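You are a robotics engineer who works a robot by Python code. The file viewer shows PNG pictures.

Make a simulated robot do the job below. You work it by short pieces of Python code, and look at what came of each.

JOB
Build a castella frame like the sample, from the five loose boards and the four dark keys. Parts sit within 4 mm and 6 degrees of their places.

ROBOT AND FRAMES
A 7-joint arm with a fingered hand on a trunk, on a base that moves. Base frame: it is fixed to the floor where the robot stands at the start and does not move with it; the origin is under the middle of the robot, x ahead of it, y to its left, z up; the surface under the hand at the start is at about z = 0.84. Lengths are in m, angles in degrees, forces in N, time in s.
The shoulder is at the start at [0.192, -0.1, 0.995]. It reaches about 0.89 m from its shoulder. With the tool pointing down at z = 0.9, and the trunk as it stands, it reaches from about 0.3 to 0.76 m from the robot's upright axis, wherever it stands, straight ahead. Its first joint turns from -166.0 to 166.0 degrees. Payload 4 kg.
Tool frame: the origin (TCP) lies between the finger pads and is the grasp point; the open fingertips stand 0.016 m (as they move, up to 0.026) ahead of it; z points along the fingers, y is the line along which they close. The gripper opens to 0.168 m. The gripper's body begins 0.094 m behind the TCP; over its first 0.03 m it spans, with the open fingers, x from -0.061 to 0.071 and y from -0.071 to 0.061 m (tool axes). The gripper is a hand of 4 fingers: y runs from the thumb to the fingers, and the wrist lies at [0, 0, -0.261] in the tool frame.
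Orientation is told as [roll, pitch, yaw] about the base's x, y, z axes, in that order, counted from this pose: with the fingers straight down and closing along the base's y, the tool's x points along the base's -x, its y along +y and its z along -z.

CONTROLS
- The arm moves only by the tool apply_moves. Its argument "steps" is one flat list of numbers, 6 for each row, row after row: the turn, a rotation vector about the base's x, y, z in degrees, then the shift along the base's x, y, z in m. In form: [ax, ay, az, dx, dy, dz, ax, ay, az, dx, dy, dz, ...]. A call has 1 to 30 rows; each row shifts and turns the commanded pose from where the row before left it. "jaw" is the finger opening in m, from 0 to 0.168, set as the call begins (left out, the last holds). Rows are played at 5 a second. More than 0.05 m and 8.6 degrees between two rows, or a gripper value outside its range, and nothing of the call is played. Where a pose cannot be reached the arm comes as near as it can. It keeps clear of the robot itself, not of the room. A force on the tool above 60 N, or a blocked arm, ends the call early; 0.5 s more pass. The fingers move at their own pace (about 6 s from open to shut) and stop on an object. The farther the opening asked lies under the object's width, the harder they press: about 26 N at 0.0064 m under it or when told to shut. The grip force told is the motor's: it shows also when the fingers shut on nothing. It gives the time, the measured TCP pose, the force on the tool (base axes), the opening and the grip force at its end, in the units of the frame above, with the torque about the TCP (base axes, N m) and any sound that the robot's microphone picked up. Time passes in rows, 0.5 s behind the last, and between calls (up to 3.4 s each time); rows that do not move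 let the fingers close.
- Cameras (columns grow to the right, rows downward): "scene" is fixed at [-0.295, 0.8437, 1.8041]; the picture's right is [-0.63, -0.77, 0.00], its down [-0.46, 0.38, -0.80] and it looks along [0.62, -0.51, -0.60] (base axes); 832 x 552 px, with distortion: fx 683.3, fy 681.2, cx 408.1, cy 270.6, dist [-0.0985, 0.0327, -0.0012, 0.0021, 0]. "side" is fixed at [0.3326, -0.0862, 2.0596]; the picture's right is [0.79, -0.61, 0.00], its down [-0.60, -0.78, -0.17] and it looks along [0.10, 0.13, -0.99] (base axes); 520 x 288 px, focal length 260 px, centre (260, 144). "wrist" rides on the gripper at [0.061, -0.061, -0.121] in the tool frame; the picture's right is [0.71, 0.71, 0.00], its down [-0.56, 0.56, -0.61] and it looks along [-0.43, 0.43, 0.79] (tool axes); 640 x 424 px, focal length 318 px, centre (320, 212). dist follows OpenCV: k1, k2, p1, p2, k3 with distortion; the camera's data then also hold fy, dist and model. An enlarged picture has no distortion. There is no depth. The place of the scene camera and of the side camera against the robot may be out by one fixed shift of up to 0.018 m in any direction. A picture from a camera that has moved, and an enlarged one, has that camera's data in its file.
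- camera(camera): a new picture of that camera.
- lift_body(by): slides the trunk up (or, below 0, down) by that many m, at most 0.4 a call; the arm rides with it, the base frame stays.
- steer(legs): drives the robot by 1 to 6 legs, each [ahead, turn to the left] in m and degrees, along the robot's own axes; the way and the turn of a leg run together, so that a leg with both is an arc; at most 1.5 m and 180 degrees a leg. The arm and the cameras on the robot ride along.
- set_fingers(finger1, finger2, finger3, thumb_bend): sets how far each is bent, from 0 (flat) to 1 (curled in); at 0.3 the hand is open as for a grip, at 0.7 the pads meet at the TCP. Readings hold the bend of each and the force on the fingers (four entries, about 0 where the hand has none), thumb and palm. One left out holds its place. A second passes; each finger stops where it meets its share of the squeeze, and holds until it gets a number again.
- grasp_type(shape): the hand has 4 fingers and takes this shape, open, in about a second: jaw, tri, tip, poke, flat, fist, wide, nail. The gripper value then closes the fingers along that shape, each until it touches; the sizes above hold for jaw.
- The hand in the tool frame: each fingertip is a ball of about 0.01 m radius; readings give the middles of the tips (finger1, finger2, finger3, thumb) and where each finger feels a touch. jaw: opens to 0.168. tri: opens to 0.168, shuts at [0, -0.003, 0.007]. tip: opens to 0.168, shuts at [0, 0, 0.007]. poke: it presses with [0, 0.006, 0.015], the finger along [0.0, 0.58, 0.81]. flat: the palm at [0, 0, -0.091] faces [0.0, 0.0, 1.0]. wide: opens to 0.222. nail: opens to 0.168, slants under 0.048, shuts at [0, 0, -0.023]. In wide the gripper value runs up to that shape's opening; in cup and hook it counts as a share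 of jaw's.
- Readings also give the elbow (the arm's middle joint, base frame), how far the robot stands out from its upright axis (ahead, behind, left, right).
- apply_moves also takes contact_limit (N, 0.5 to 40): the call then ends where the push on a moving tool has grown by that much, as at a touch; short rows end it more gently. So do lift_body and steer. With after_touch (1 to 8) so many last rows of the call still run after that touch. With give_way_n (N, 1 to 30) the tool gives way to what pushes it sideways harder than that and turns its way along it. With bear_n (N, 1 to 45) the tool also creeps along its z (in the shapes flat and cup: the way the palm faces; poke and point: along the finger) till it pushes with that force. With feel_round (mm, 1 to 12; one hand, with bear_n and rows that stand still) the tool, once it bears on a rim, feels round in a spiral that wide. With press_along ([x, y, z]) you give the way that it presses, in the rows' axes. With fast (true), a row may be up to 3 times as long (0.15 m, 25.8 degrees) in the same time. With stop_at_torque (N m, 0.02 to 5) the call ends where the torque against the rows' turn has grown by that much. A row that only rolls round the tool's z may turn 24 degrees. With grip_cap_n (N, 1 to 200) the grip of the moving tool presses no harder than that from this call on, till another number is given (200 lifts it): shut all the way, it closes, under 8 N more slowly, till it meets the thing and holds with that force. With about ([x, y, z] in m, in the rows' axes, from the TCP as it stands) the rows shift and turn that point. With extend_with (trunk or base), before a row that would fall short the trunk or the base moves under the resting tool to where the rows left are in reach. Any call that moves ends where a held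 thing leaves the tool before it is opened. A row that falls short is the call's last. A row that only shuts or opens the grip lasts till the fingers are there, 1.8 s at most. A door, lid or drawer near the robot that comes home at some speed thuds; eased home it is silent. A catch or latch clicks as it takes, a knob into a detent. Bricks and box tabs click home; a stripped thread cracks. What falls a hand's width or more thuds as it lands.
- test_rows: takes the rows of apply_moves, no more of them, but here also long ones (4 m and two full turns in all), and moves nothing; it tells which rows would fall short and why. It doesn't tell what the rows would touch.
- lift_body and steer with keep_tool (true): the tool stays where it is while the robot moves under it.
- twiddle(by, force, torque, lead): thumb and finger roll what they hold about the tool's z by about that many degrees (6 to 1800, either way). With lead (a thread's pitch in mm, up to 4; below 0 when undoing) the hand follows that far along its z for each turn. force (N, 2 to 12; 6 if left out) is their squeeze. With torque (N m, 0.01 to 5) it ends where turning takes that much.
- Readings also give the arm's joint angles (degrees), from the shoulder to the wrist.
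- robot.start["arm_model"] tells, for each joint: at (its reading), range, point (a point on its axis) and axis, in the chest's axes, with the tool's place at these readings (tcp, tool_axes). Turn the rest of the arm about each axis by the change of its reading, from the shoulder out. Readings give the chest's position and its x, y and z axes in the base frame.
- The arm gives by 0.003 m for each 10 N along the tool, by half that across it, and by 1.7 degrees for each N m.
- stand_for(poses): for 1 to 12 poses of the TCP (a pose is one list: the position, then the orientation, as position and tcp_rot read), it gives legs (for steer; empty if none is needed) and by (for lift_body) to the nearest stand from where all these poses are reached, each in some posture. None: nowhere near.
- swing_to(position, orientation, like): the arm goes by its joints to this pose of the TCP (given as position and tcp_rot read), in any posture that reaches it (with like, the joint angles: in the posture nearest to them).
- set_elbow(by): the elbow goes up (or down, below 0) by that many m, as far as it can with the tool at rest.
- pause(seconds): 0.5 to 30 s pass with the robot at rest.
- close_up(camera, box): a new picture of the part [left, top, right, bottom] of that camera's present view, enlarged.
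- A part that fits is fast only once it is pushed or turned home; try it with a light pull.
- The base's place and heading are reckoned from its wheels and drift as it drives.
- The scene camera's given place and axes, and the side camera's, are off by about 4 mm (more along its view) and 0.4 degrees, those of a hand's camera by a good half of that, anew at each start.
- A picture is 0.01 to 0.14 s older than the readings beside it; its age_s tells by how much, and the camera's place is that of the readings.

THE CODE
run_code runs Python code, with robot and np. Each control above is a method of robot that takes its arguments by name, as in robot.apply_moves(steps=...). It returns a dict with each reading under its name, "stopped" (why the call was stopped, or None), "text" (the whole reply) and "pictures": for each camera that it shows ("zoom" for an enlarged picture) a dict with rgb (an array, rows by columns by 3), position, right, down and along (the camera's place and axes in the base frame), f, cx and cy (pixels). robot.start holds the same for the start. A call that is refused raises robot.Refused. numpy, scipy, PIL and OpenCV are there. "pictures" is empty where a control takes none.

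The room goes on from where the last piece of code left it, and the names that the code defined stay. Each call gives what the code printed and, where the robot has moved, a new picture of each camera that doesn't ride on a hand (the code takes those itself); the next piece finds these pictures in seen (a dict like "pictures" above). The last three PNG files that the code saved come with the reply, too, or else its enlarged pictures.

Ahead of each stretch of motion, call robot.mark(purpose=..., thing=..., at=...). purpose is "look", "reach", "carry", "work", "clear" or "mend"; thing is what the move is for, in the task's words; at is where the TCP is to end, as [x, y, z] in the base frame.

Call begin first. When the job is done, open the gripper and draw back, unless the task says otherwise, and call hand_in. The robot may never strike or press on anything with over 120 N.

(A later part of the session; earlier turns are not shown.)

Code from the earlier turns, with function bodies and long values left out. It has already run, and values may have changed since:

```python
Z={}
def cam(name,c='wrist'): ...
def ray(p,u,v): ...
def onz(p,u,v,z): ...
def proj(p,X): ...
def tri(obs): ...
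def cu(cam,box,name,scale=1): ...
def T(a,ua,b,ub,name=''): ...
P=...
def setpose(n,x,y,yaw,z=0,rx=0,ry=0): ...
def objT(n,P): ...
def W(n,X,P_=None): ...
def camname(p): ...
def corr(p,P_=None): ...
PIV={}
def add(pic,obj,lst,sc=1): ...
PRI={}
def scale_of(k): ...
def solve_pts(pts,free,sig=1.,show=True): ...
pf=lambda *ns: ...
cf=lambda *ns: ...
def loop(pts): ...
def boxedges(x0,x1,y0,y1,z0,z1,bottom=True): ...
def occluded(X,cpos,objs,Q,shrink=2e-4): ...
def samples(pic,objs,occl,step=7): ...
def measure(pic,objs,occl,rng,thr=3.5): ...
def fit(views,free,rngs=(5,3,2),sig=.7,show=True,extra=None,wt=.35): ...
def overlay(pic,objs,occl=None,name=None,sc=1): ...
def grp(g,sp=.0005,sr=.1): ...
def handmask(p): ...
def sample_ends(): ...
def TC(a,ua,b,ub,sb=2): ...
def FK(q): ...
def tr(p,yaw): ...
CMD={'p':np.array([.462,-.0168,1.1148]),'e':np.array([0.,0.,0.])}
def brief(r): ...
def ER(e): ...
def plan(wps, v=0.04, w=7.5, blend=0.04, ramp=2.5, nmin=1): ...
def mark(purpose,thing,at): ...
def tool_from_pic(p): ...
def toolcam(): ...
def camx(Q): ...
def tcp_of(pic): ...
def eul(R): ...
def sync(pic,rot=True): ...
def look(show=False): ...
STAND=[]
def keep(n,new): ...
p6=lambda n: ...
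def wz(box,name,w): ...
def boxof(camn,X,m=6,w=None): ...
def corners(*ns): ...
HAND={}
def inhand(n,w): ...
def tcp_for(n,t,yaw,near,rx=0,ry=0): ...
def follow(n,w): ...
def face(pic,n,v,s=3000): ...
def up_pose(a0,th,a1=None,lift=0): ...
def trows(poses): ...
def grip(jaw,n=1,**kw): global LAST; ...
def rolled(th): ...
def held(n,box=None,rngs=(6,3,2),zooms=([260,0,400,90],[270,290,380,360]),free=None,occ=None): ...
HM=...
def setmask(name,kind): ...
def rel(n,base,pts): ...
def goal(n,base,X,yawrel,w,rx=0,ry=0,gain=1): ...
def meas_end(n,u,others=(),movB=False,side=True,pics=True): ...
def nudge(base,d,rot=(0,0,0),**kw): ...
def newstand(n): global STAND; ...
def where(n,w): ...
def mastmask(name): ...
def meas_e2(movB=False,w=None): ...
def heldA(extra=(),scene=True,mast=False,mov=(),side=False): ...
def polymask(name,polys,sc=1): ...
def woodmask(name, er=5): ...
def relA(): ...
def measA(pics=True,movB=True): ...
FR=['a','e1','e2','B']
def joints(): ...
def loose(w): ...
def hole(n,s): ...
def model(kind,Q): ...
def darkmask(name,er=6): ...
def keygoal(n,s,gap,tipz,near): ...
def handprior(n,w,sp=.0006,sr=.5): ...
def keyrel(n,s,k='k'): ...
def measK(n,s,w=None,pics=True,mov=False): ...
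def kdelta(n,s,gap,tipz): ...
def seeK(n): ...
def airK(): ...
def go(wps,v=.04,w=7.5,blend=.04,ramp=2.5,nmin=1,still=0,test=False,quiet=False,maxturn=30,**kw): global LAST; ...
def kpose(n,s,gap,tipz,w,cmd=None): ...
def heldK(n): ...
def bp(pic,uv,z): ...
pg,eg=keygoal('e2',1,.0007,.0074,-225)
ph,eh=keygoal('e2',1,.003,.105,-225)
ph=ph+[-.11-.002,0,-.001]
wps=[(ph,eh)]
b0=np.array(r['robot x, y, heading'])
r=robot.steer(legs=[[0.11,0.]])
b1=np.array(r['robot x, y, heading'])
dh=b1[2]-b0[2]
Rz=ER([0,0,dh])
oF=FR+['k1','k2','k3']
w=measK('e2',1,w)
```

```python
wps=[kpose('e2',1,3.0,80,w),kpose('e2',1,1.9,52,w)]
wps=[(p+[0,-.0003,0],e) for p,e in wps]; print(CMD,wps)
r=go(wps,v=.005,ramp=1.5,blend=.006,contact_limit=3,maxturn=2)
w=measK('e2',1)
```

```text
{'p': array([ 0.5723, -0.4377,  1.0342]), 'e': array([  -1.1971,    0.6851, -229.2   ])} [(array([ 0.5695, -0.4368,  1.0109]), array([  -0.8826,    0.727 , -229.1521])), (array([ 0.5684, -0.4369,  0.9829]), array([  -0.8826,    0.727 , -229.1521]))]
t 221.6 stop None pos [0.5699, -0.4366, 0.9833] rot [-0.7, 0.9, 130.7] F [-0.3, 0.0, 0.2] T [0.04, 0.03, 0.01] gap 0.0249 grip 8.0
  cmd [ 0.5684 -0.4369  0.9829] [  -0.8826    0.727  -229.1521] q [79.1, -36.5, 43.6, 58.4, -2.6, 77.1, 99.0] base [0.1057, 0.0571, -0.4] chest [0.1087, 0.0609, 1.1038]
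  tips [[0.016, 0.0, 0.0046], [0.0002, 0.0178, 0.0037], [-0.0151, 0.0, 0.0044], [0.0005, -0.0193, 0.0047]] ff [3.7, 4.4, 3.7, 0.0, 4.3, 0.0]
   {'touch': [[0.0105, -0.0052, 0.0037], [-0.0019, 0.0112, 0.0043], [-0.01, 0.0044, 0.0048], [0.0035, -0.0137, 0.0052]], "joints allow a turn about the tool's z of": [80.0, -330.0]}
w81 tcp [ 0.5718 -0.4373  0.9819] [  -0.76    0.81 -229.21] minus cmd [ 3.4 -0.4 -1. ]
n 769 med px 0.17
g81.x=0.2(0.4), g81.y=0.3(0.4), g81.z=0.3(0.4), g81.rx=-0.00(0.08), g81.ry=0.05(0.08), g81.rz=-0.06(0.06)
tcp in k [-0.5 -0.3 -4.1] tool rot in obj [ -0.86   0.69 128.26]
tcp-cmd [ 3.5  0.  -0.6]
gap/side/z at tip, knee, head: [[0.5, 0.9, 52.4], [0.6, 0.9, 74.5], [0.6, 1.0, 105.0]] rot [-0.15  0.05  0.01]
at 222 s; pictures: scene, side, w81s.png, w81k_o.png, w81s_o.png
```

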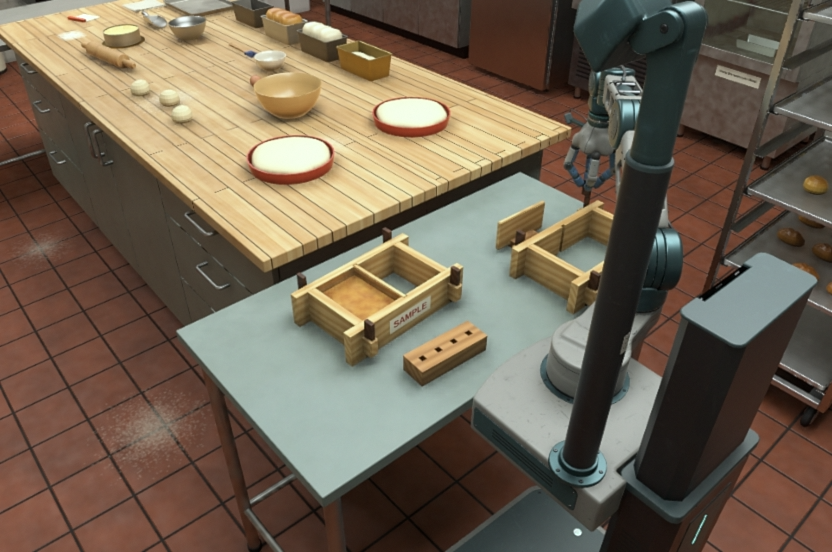

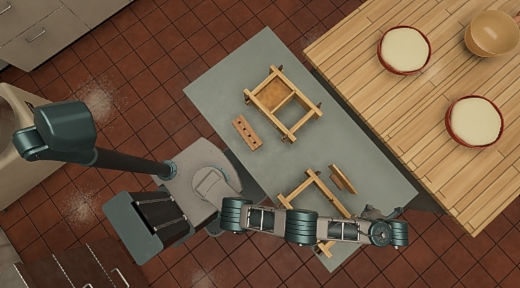

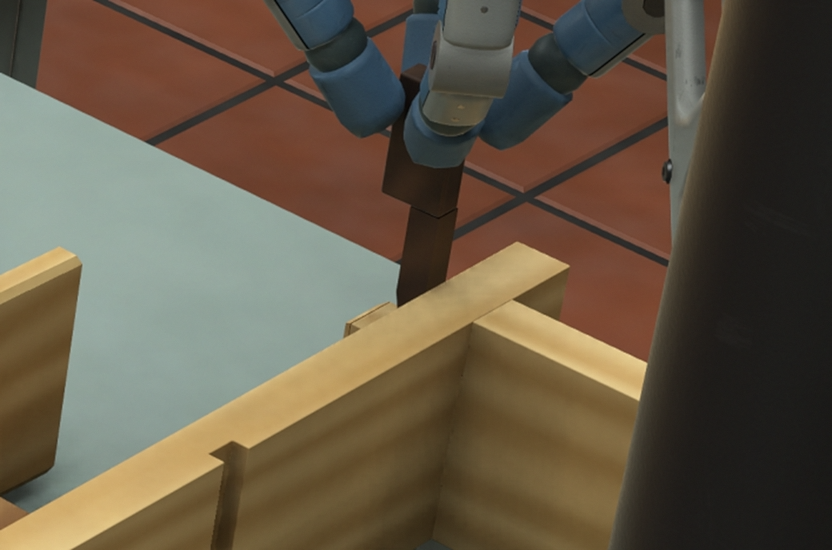

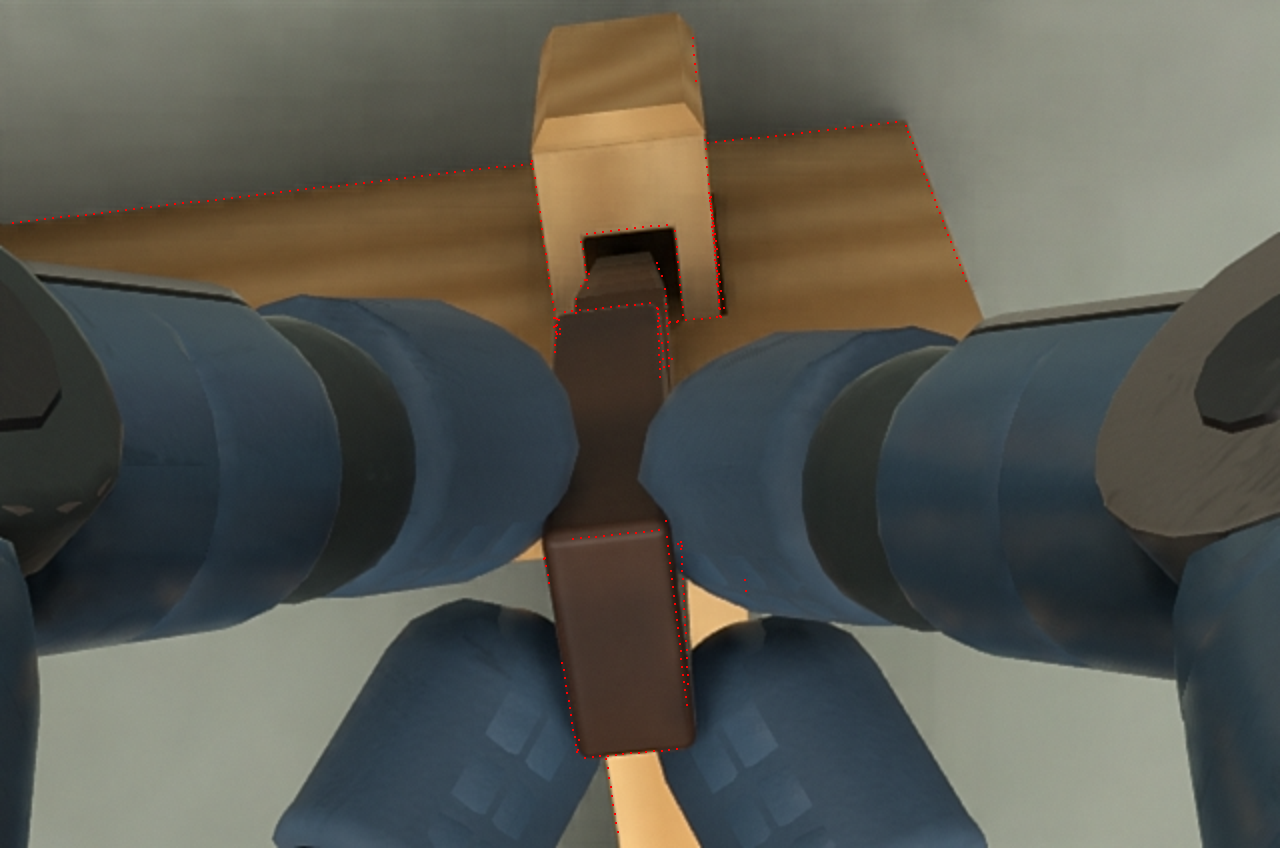

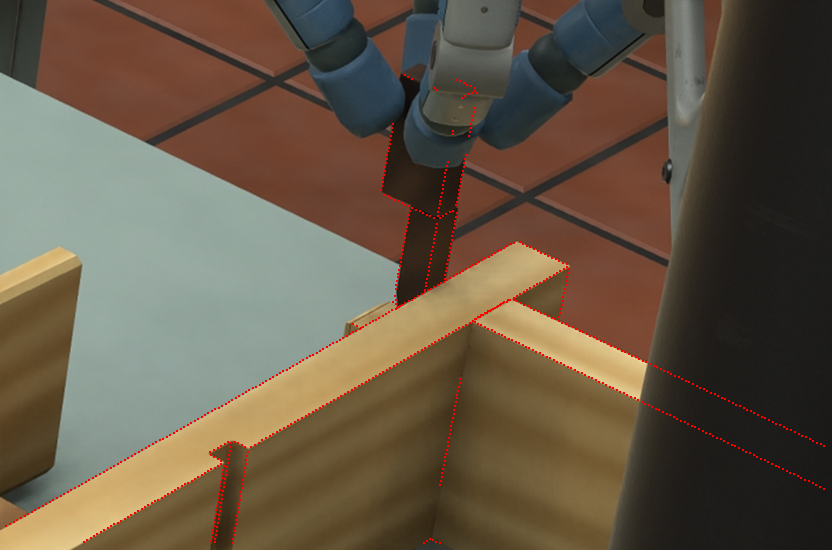

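```python
w81=w
d1=kdelta('e2',1,0.7,46.); d2=kdelta('e2',1,0.7,5.9)
p0=CMD['p'].copy(); e0=CMD['e'].copy()
mark('work','fourth dark key',p0+d2)
r=go([(p0+d1,e0),(p0+d2,e0)],v=.004,ramp=1.5,blend=.003,contact_limit=5)
w=measK('e2',1)
```

```text
gap/side/z at tip, knee, head: [[0.5, 0.9, 52.4], [0.6, 0.9, 74.5], [0.6, 1.0, 105.0]] rot [-0.15  0.05  0.01]
gap/side/z at tip, knee, head: [[0.5, 0.9, 52.4], [0.6, 0.9, 74.5], [0.6, 1.0, 105.0]] rot [-0.15  0.05  0.01]
t 224.5 stop None pos [0.5717, -0.4386, 0.9371] rot [-0.7, 1.0, 130.7] F [-2.1, 0.7, 2.4] T [0.0, 0.01, -0.01] gap 0.0263 grip 7.9
  cmd [ 0.5686 -0.4378  0.9365] [  -0.8826    0.727  -229.1521] q [79.7, -37.3, 46.8, 62.0, -1.6, 70.3, 98.3] base [0.1057, 0.0571, -0.4] chest [0.1092, 0.0609, 1.1033]
  tips [[0.0158, -0.0002, 0.0041], [0.0002, 0.0178, 0.0037], [-0.0151, 0.0, 0.0044], [0.0001, -0.0197, 0.0047]] ff [4.8, 5.2, 4.5, 0.0, 5.2, 0.0]
   {'touch': [[0.0103, -0.0047, 0.004], [-0.0017, 0.0116, 0.0036], [-0.0098, 0.0044, 0.005], [0.0028, -0.012, 0.0042]], "joints allow a turn about the tool's z of": [80.0, -340.0]}
w82 tcp [ 0.5722 -0.4393  0.9373] [  -0.63    0.71 -229.32] minus cmd [ 3.5 -1.5  0.9]
n 479 med px 0.37
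g82.x=0.6(0.4), g82.y=0.3(0.4), g82.z=-0.9(0.4), g82.rx=-0.00(0.08), g82.ry=-0.05(0.09), g82.rz=0.02(0.07)
tcp in k [-0.7 -0.4 -4.2] tool rot in obj [ -0.64   0.87 128.14]
tcp-cmd [ 4.3 -1.2 -0.1]
gap/side/z at tip, knee, head: [[1.6, -0.8, 6.5], [1.6, -0.9, 28.7], [1.6, -0.9, 59.2]] rot [0.11 0.06 0.1 ]
at 224 s; pictures: scene, side, w82s.png, w82k_o.png, w82s_o.png
```

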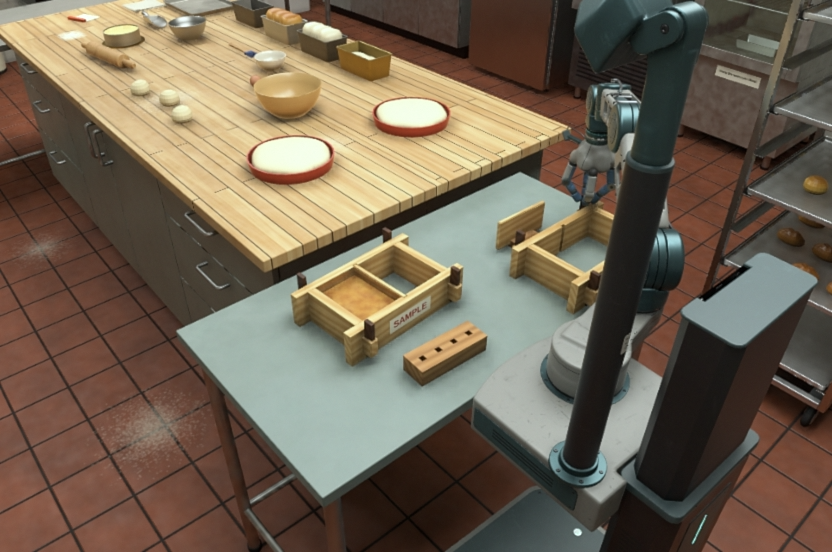

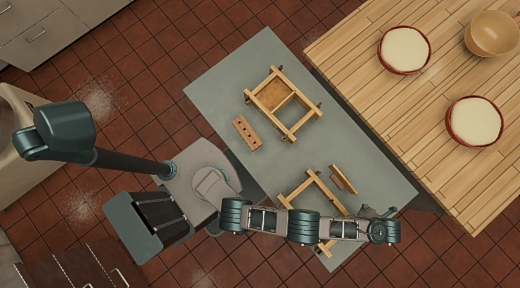

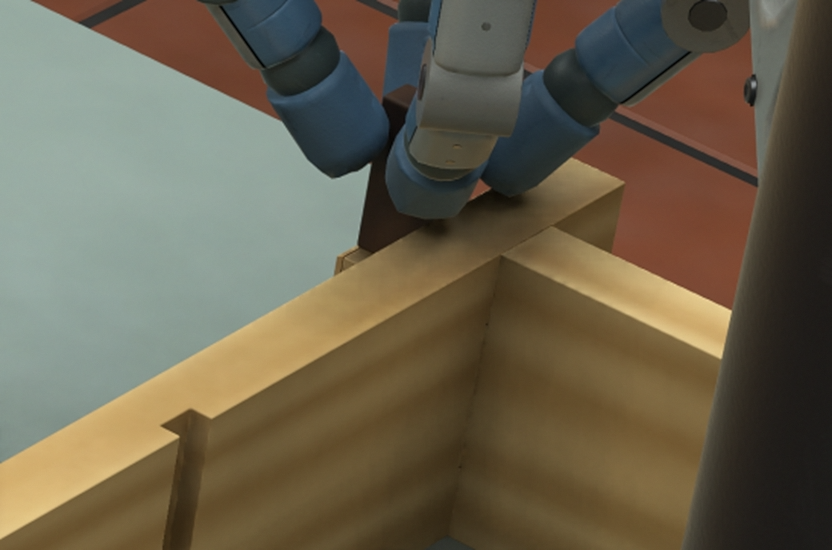

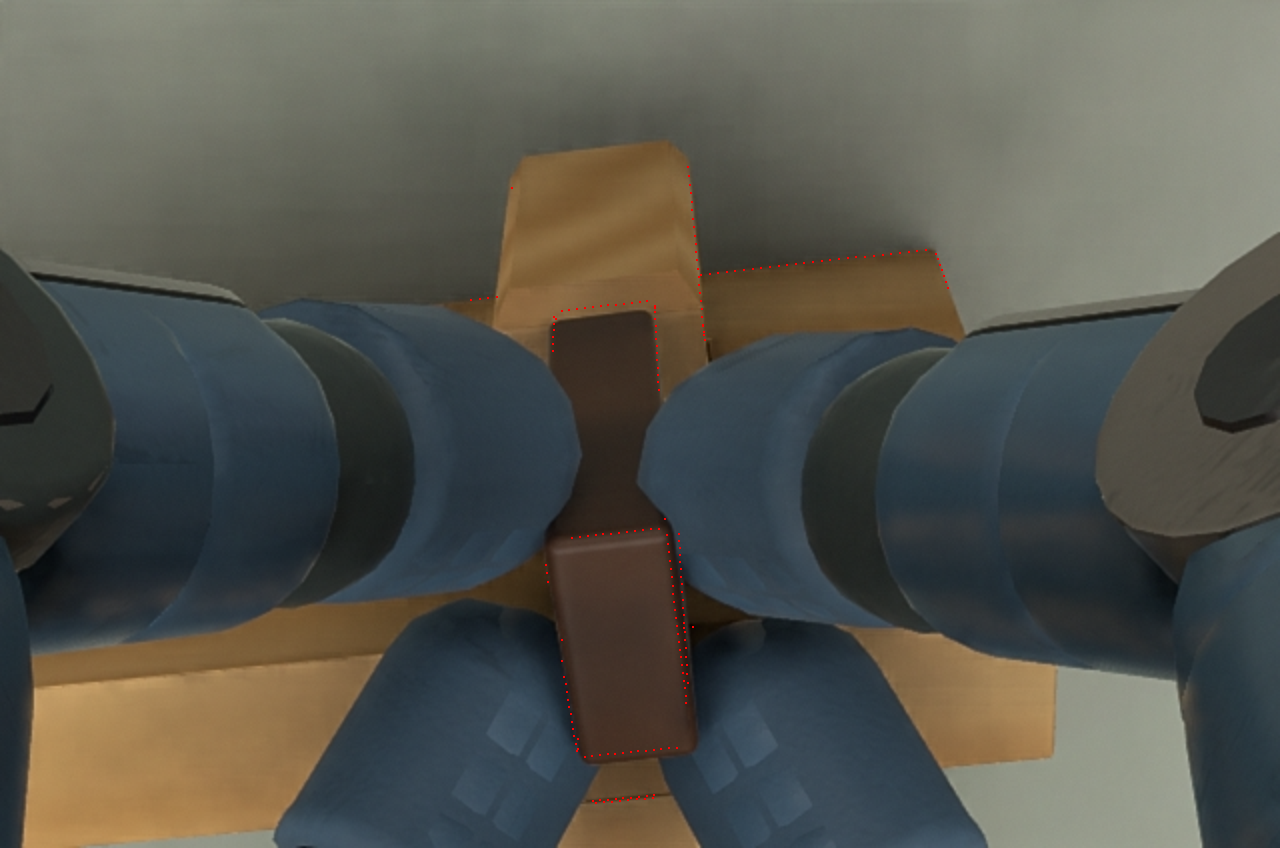

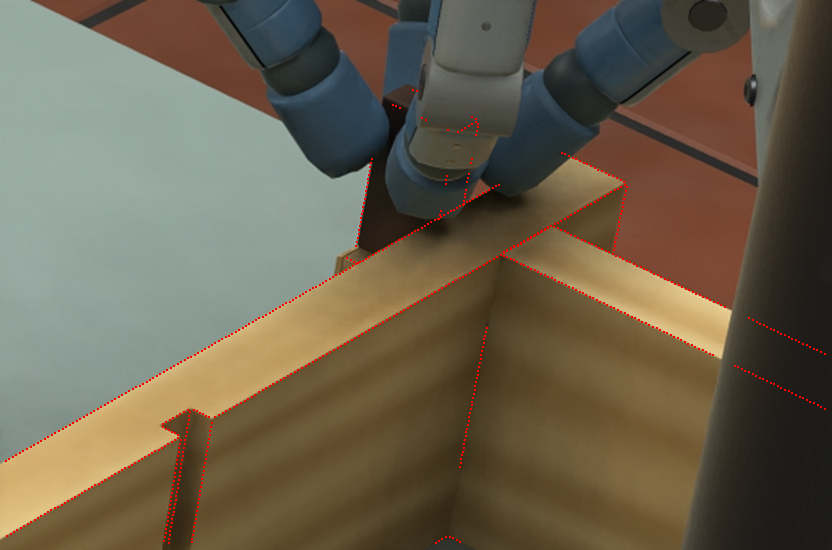

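```python
keep('k','k4'); P['k4.z']=.102; P['k4.x']-=.0008
cu('scene',boxof('scene',corners('D'),10),'d82'); 
oD=['D','B','e1','k3']
overlay('w80d',oD,sc=2); overlay('d82',oD)
for uv in [(490,41),(504,89)]: print([np.round(bp('w80d',uv,P['zt']+z),4) for z in (.077,.087)])
print([np.round(bp('w80d',uv,P['zt']+.02),4) for uv in [(237,181),(474,159)]], np.round(bp('w80d',(494,147),P['zt']),4))
```

```text
[array([ 0.6446, -0.3551,  0.9164]), array([ 0.6452, -0.3588,  0.9264])]
[array([ 0.6344, -0.3552,  0.9164]), array([ 0.6353, -0.359 ,  0.9264])]
[array([ 0.6091, -0.2376,  0.8594]), array([ 0.6099, -0.3178,  0.8594])] [ 0.6098 -0.3174  0.8394]
at 224 s; pictures: d82.png, w80d_o.png, d82_o.png
```

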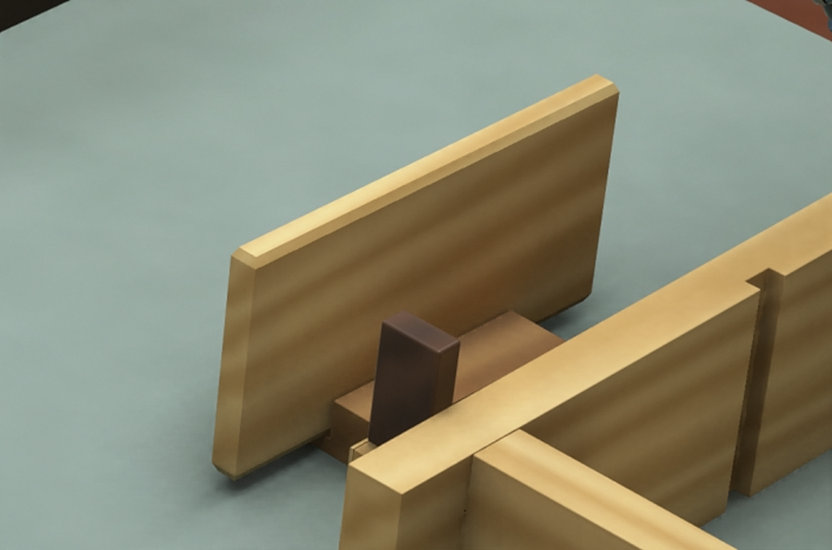

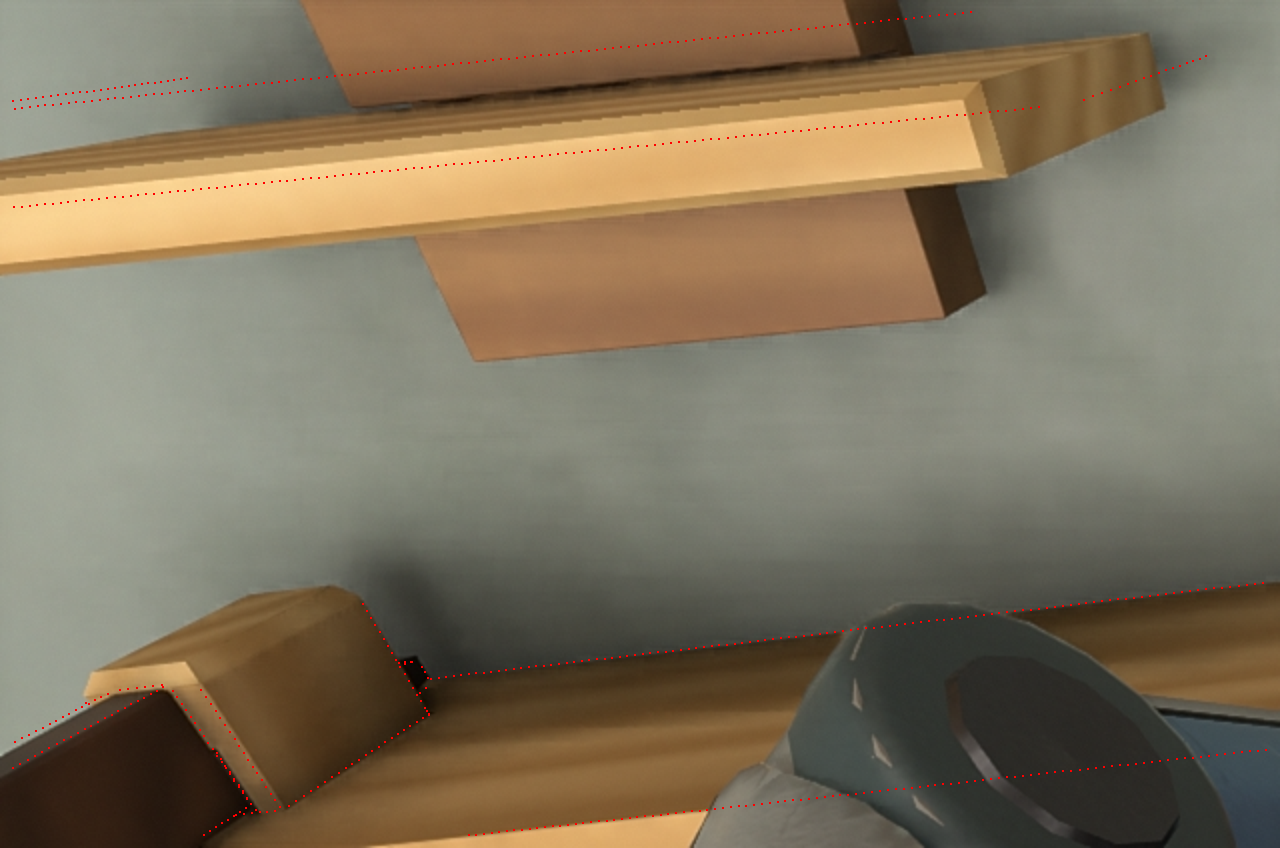

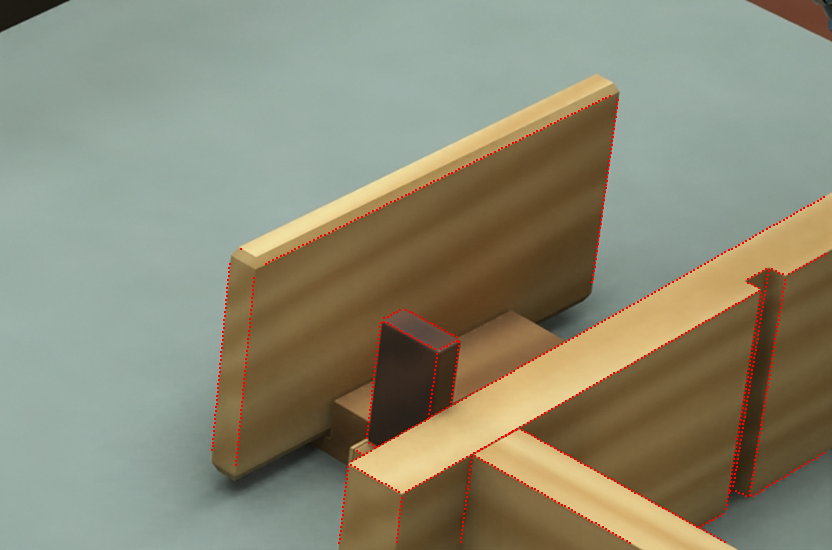

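```python
_model2=model
P.setdefault('di',.0015)
def model(kind,Q):
    if kind!='div': return _model2(kind,Q)
    l,t,H,c,i=Q['dl'],Q['dt']/2,Q['dH'],Q['dc'],Q['di']
    sq=lambda a,b,z:[(-a,-b,z),(a,-b,z),(a,b,z),(-a,b,z)]
    E=loop(sq(l,t,c))+loop(sq(l,t,H-c))+loop(sq(l-i,t-i,H))+loop(sq(l-i,t-i,0))+list(zip(sq(l,t,c),sq(l,t,H-c)))
    return np.array(E,float),np.array([(-l,l,-t,t,c,H-c),(-l+i,l-i,-t+i,t-i,0,H)],float)
P.update({'D.x':.640,'D.y':-.2775,'D.z':.006,'dl':.080})
oD=['D','B','e1','k3']; woodmask('d82')
Z['d82']['mask'][300:470,325:570]=True
m=np.zeros(Z['w80d']['rgb'].shape[:2],bool); Z['w80d']['mask']=m
fit([('w80d',['D'],oD),('d82',['D'],oD)],['D.x','D.y','D.z','D.yaw'],rngs=(6,4,3),sig=1.,show=['D'])
fit([('w80d',['D'],oD),('d82',['D'],oD)],['D.x','D.y','D.z','D.yaw','D.rx','dl','dt','di','dc'],rngs=(3,2),sig=.8)
overlay('w80d',oD,sc=2); overlay('d82',oD)
for n in ['e1','e2','a']: print(n,np.round(HAND[n][1]*1000,1))
```

```text
n 655 med px 0.22
D.x=639.2(0.0), D.y=-276.4(0.2), D.z=6.2(0.1), D.yaw=90.51(0.04)
n 648 med px 0.11
D.x=639.2(0.1), D.y=-276.6(0.1), D.z=6.2(0.1), D.yaw=90.55(0.04), D.rx=0.05(0.07), dl=80.4(0.1), dt=10.1(0.1), di=1.5(0.1), dc=3.0(0.1)
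e1 [-0.7 -0.1 49.8]
e2 [ 0.5 -0.5 51.9]
a [-0.   0.6 52.3]
at 224 s; pictures: w80d_o.png, d82_o.png
```

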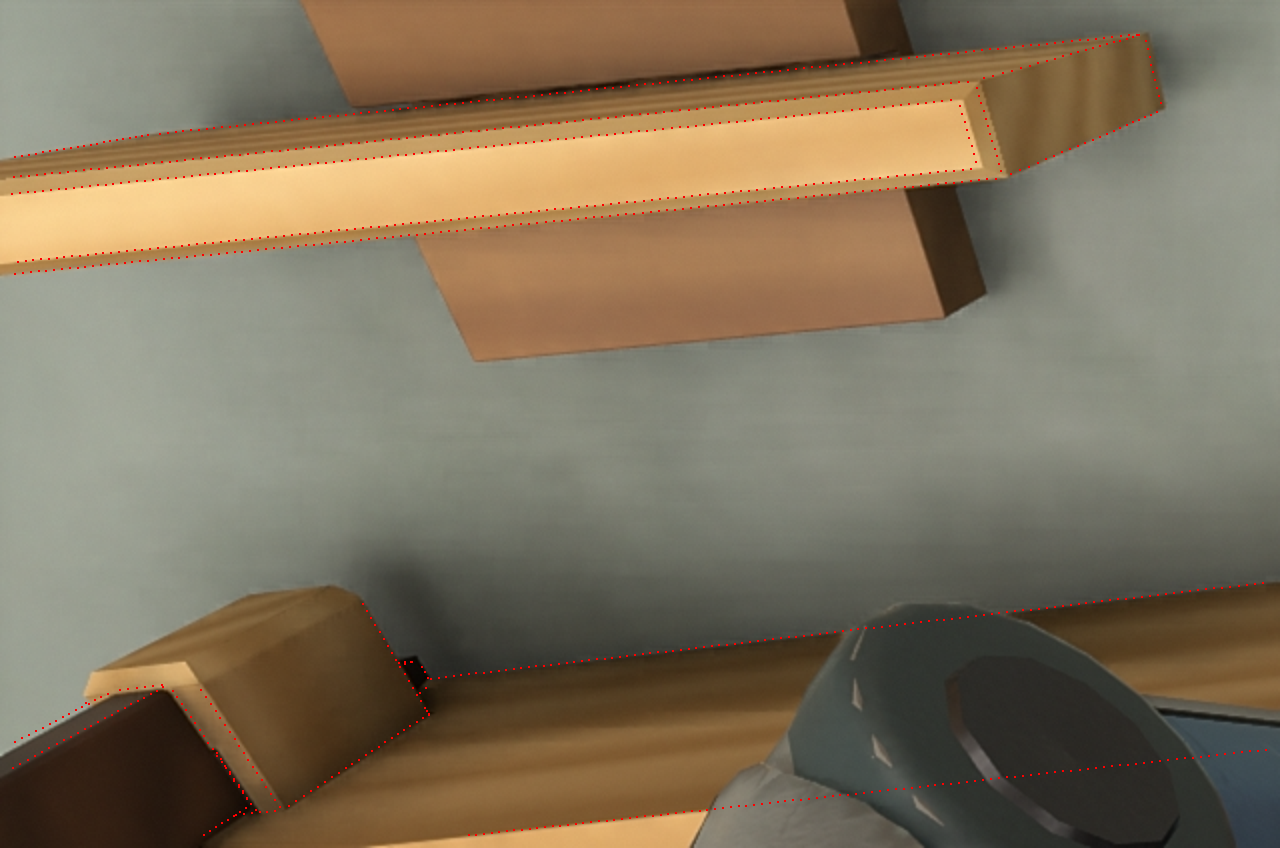

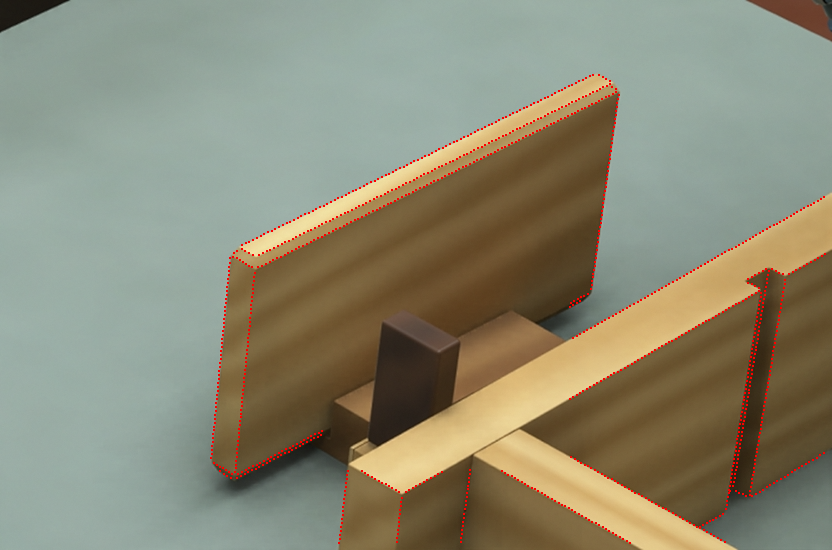

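```python
keep('D','D0')
p0=CMD['p'].copy(); e0=CMD['e'].copy()
gD=W('D',[0,0,.056]); yawD=P['D.yaw']-315; BI=np.array([-.0037,-.0005,.0004]); g=gD+BI
wps=[(p0+[0,0,.055],e0),(np.r_[g[:2],.992],yawD),(g,yawD)]
rows,X=plan(wps,.026,7,.028,3)
t=robot.test_rows(steps=[float(x) for x in rows.ravel()])['text']; print(len(rows),t); print(np.round(X[:,:3],3).tolist())
assert t.startswith('every row is in reach')
mark('clear','fourth dark key',p0+[0,0,.05])
go([(p0+[-.0005,0,.0018],e0)],v=.002,ramp=0,still=1,jaw=.040)
mark('reach','divider board',gD)
r=go(wps,v=.026,w=7,ramp=3,blend=.028,jaw=.048)
def fmask(name,er=5):
    # hide the hand: keep only what lies near wood
    woodmask(name)
w=look(True)
```

```text
14 every row is in reach
fingertips at the last pose, as now bent (base frame): [[0.65, -0.289, 0.899], [0.626, -0.291, 0.899], [0.627, -0.267, 0.899], [0.651, -0.265, 0.899]]
[[0.569, -0.438, 0.936], [0.569, -0.438, 0.944], [0.569, -0.438, 0.96], [0.571, -0.433, 0.983], [0.579, -0.412, 0.992], [0.589, -0.388, 0.992], [0.599, -0.365, 0.992], [0.609, -0.341, 0.992], [0.619, -0.318, 0.992], [0.628, -0.295, 0.991], [0.635, -0.278, 0.975], [0.636, -0.277, 0.949], [0.636, -0.277, 0.925], [0.636, -0.277, 0.909], [0.636, -0.277, 0.902]]
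t 225.4 stop None pos [0.5709, -0.439, 0.9366] rot [-0.7, 0.8, 130.9] F [0.1, -0.1, 0.1] T [-0.01, 0.0, -0.01] gap 0.0406 grip 0.1
  cmd [ 0.5681 -0.4378  0.9383] [  -0.8826    0.727  -229.1521] q [79.9, -37.6, 46.5, 62.5, -1.7, 70.0, 98.3] base [0.1057, 0.0571, -0.4] chest [0.1095, 0.0607, 1.1032]
  tips [[0.0269, 0.0004, 0.0062], [0.0001, 0.0273, 0.0065], [-0.0268, 0.0003, 0.006], [0.0011, -0.0281, 0.0061]] ff [0.1, 0.0, 0.1, 0.1, 0.1, 0.0]
   {"joints allow a turn about the tool's z of": [80.0, -340.0]}
t 228.6 stop None pos [0.6383, -0.2783, 0.9047] rot [-0.2, 0.0, 135.5] F [0.3, 0.1, 0.0] T [-0.01, 0.0, 0.0] gap 0.0474 grip 0.0
  cmd [ 0.6355 -0.2771  0.9021] [   0.        0.     -224.4538] q [77.2, -55.1, 41.6, 77.9, -0.3, 60.4, 112.5] base [0.1057, 0.0571, -0.4] chest [0.1083, 0.0601, 1.1037]
  tips [[0.0328, -0.0003, 0.0069], [-0.0001, 0.0326, 0.0063], [-0.0323, 0.0003, 0.0057], [-0.0003, -0.0327, 0.0069]] ff [0.0, 0.0, 0.1, 0.1, 0.0, 0.0]
   {"joints allow a turn about the tool's z of": [60.0, -280.0]}
w83 tcp [ 0.6388 -0.2779  0.9031] [  -0.26   -0.01 -224.59] minus cmd [ 3.3 -0.8  1. ]
at 229 s; pictures: scene, side, w83.png
```

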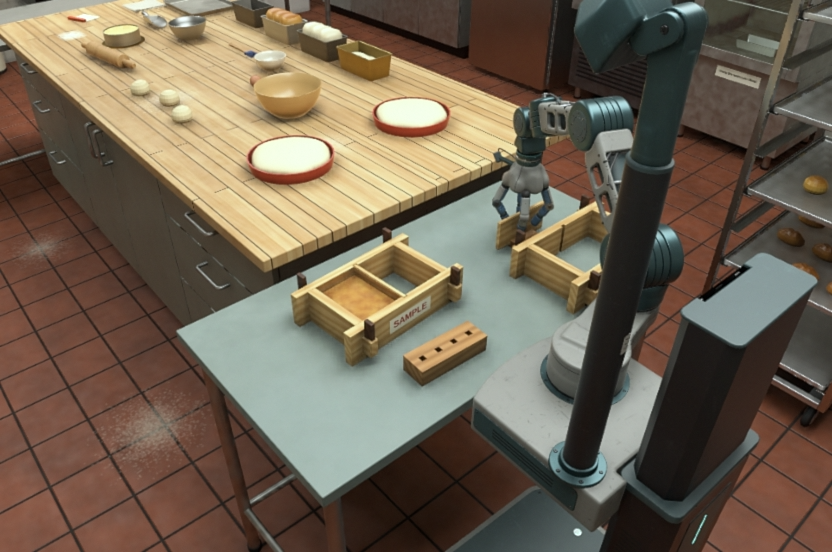

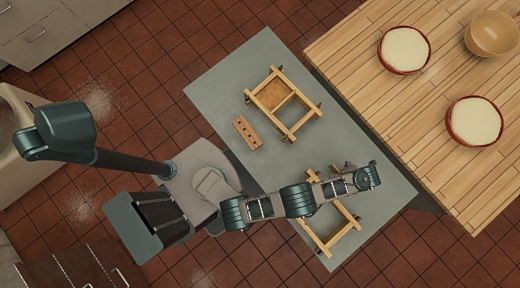

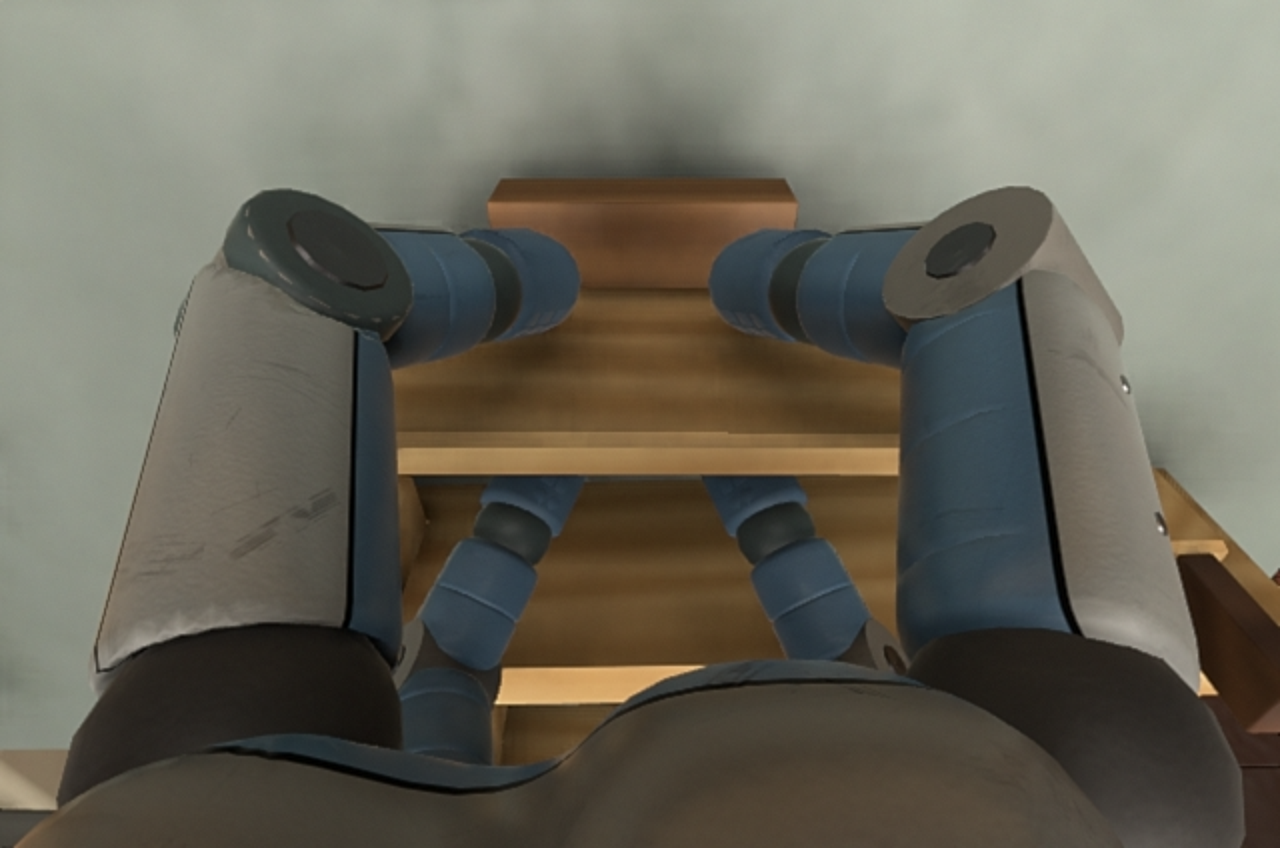

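```python
HM['open48']=[[(0,848),(0,835),(55,815),(90,660),(170,300),(215,255),(240,190),(320,185),(385,220),(540,222),(585,260),(580,310),(545,340),(470,355),(402,375),(402,640),(470,520),(480,479),(590,479),(545,590),(505,670),(495,760),(560,750),(680,660),(780,655),(745,580),(700,479),(810,479),(870,615),(893,630),(895,370),(820,350),(740,335),(703,290),(735,228),(920,218),(990,182),(1055,185),(1128,320),(1200,660),(1245,780),(1245,848)]]
setmask(w,'open48'); oD=['D','B','e1','e2','k3','k4']
fit([(w,['D','B','e1','k3'],oD)],loose(w),rngs=(5,3,2),sig=1.2,show=[Z[w]['grp'][0]]); where('D',w); overlay(w,oD,sc=2)
d=gD-tcp_of(w)[0]; print(d); assert abs(d[0])<.002
r=go([(CMD['p']+d*[1,.7,.7],yawD)],ramp=0,still=6,jaw=0.,grip_cap_n=11)
w=look(True)
```

```text
n 129 med px 0.14
g83.x=1.4(0.6), g83.y=0.2(0.9), g83.z=-0.5(0.7), g83.rx=0.01(0.11), g83.ry=-0.01(0.11), g83.rz=0.00(0.11)
tcp in D [-1.2 -1.  56.9] [-0.3   0.02 44.86] tcp-cmd [ 4.7 -0.7  0.5]
[-0.001   0.0012 -0.0009]
t 230.5 stop None pos [0.636, -0.2776, 0.902] rot [-0.2, 0.0, 135.5] F [0.5, 0.8, -0.1] T [0.0, -0.01, 0.01] gap 0.0184 grip 10.7
  cmd [ 0.6346 -0.2763  0.9015] [   0.        0.     -224.4538] q [77.5, -55.4, 41.4, 78.6, -0.3, 59.9, 112.6] base [0.1057, 0.0571, -0.4] chest [0.1084, 0.06, 1.1037]
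  tips [[0.0167, 0.0004, 0.0056], [0.0005, 0.0182, 0.0059], [-0.018, 0.0006, 0.0046], [0.0001, -0.0152, 0.0042]] ff [8.6, 9.4, 8.5, 0.0, 9.4, 0.0]
   {'mean force': [0.18, 0.25, 0.4], 'touch': [[0.0112, 0.0049, 0.0051], [0.0051, 0.0133, 0.0051], [-0.0137, -0.0055, 0.0046], [-0.0046, -0.0103, 0.0062]], "joints allow a turn about the tool's z of": [60.0, -280.0]}
w84 tcp [ 0.6388 -0.2786  0.9009] [  -0.19   -0.14 -224.64] minus cmd [ 4.3 -2.3 -0.6]
at 231 s; pictures: scene, side, w83_o.png, w84.png
```

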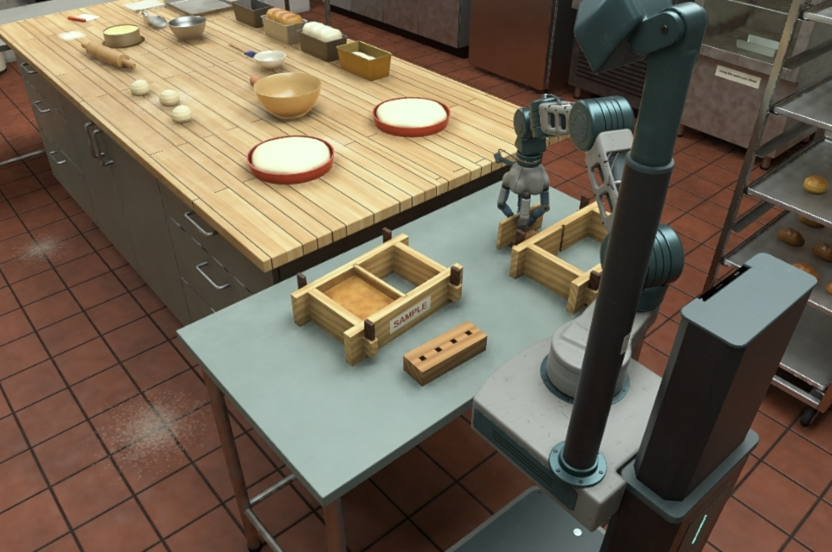

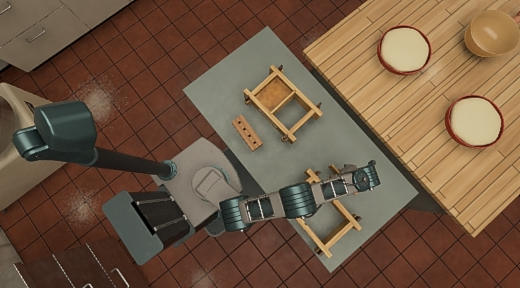

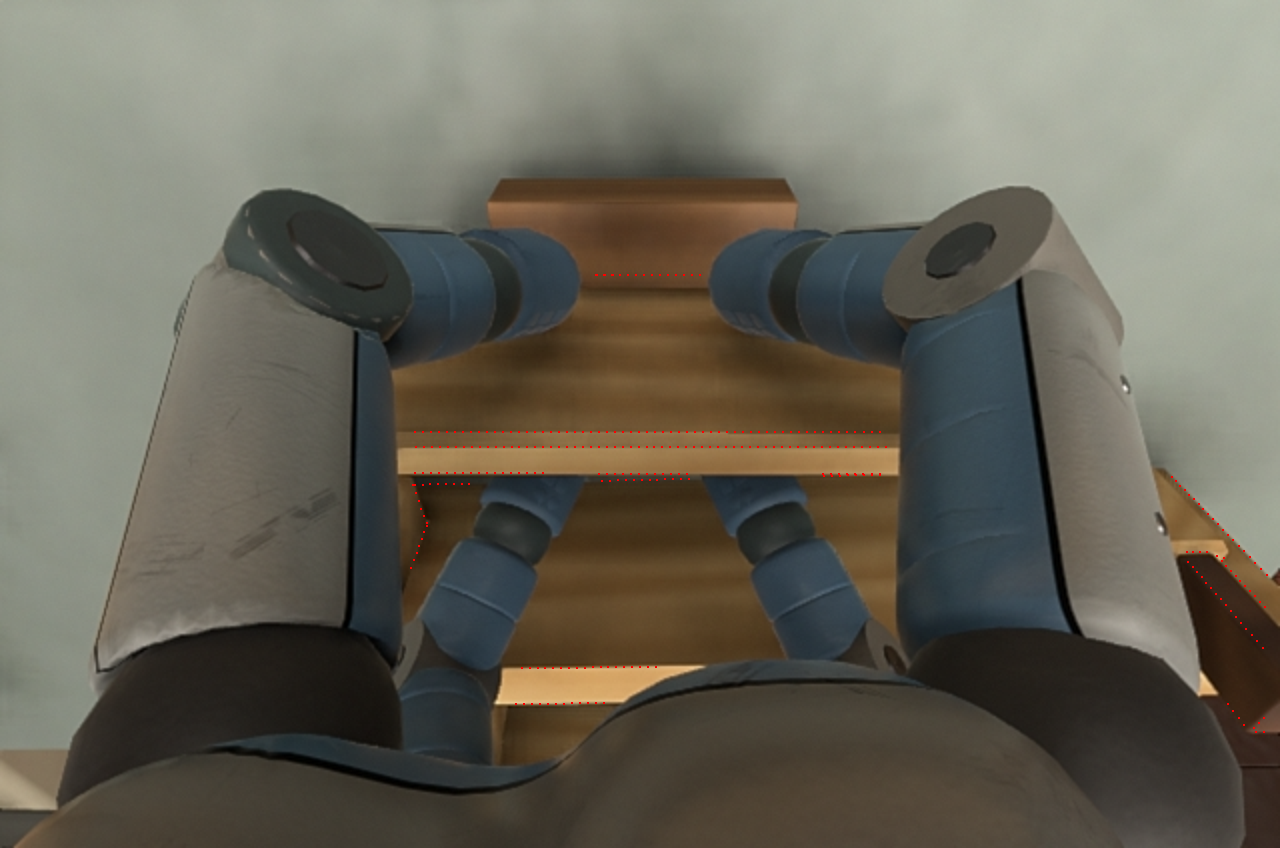

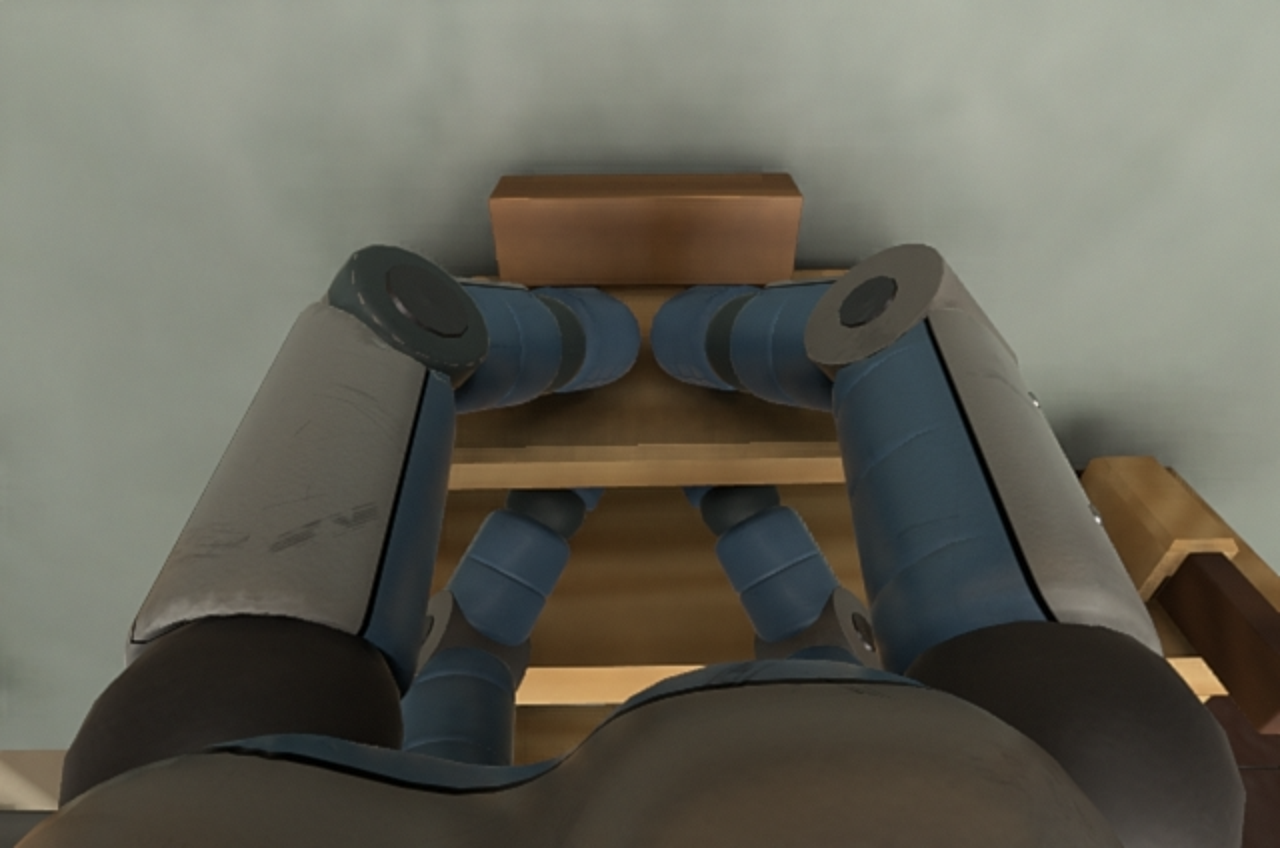

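```python
HM['div']=[[(0,848),(0,835),(55,815),(62,750),(125,660),(128,620),(235,410),(300,308),(330,285),(352,243),(400,240),(460,276),(530,281),(610,288),(644,320),(640,365),(600,394),(540,398),(460,416),(438,590),(480,520),(506,491),(608,491),(575,545),(565,590),(530,640),(520,690),(518,760),(560,750),(680,660),(752,660),(750,625),(714,540),(680,489),(782,489),(812,530),(836,588),(858,596),(830,416),(735,396),(680,388),(648,350),(652,305),(690,283),(835,274),(890,242),(940,242),(1020,355),(1163,640),(1168,690),(1245,780),(1245,848)]]
setmask(w,'div'); wz([200,70,440,260],w+'j',w); setmask(w+'j','div')
for k,(a,b,c,d_) in (('',(84,146,243,403)),):
    Z[w+k]['mask'][a:b,c:d_]=True
cu('scene',boxof('scene',corners('D'),10),w+'s'); darkmask(w+'s'); woodmask(w+'s'); Z[w+'s']['mask'][300:470,325:570]=True
fit([(w,['B','e1','k3'],oD)],loose(w),rngs=(5,3),sig=1.2,show=[Z[w]['grp'][0]])
P['D.rx']=-1.5; P['D.yaw']+=.8
fit([(w,['D','B','e1','k3'],oD),(w+'s',['D'],oD)],loose(w)+['D.x','D.y','D.yaw','D.rx','D.ry'],rngs=(5,3,2),sig=1.,show=['D',Z[w]['grp'][0]])
inhand('D',w); where('D',w); overlay(w,oD,sc=2); overlay(w+'s',oD)
```

```text
n 32 med px 0.27
g84.x=-0.8(1.0), g84.y=0.5(1.2), g84.z=0.2(0.8), g84.rx=0.00(0.11), g84.ry=0.02(0.12), g84.rz=-0.03(0.11)
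n 277 med px 0.12
g84.x=0.1(0.8), g84.y=1.2(1.1), g84.z=-1.2(1.0), g84.rx=0.02(0.12), g84.ry=0.00(0.12), g84.rz=-0.05(0.11), D.x=639.4(0.3), D.y=-277.2(0.4), D.yaw=91.49(0.11), D.rx=-1.56(0.20), D.ry=-0.56(0.16)
tcp in D [ 0.5 -1.  54. ] tool rot in obj [ 1.3  -0.83 43.81]
tcp in D [ 0.5 -1.  54. ] [ 1.3  -0.83 43.81] tcp-cmd [ 4.3 -0.9 -1.8]
at 231 s; pictures: w84s.png, w84_o.png, w84s_o.png
```

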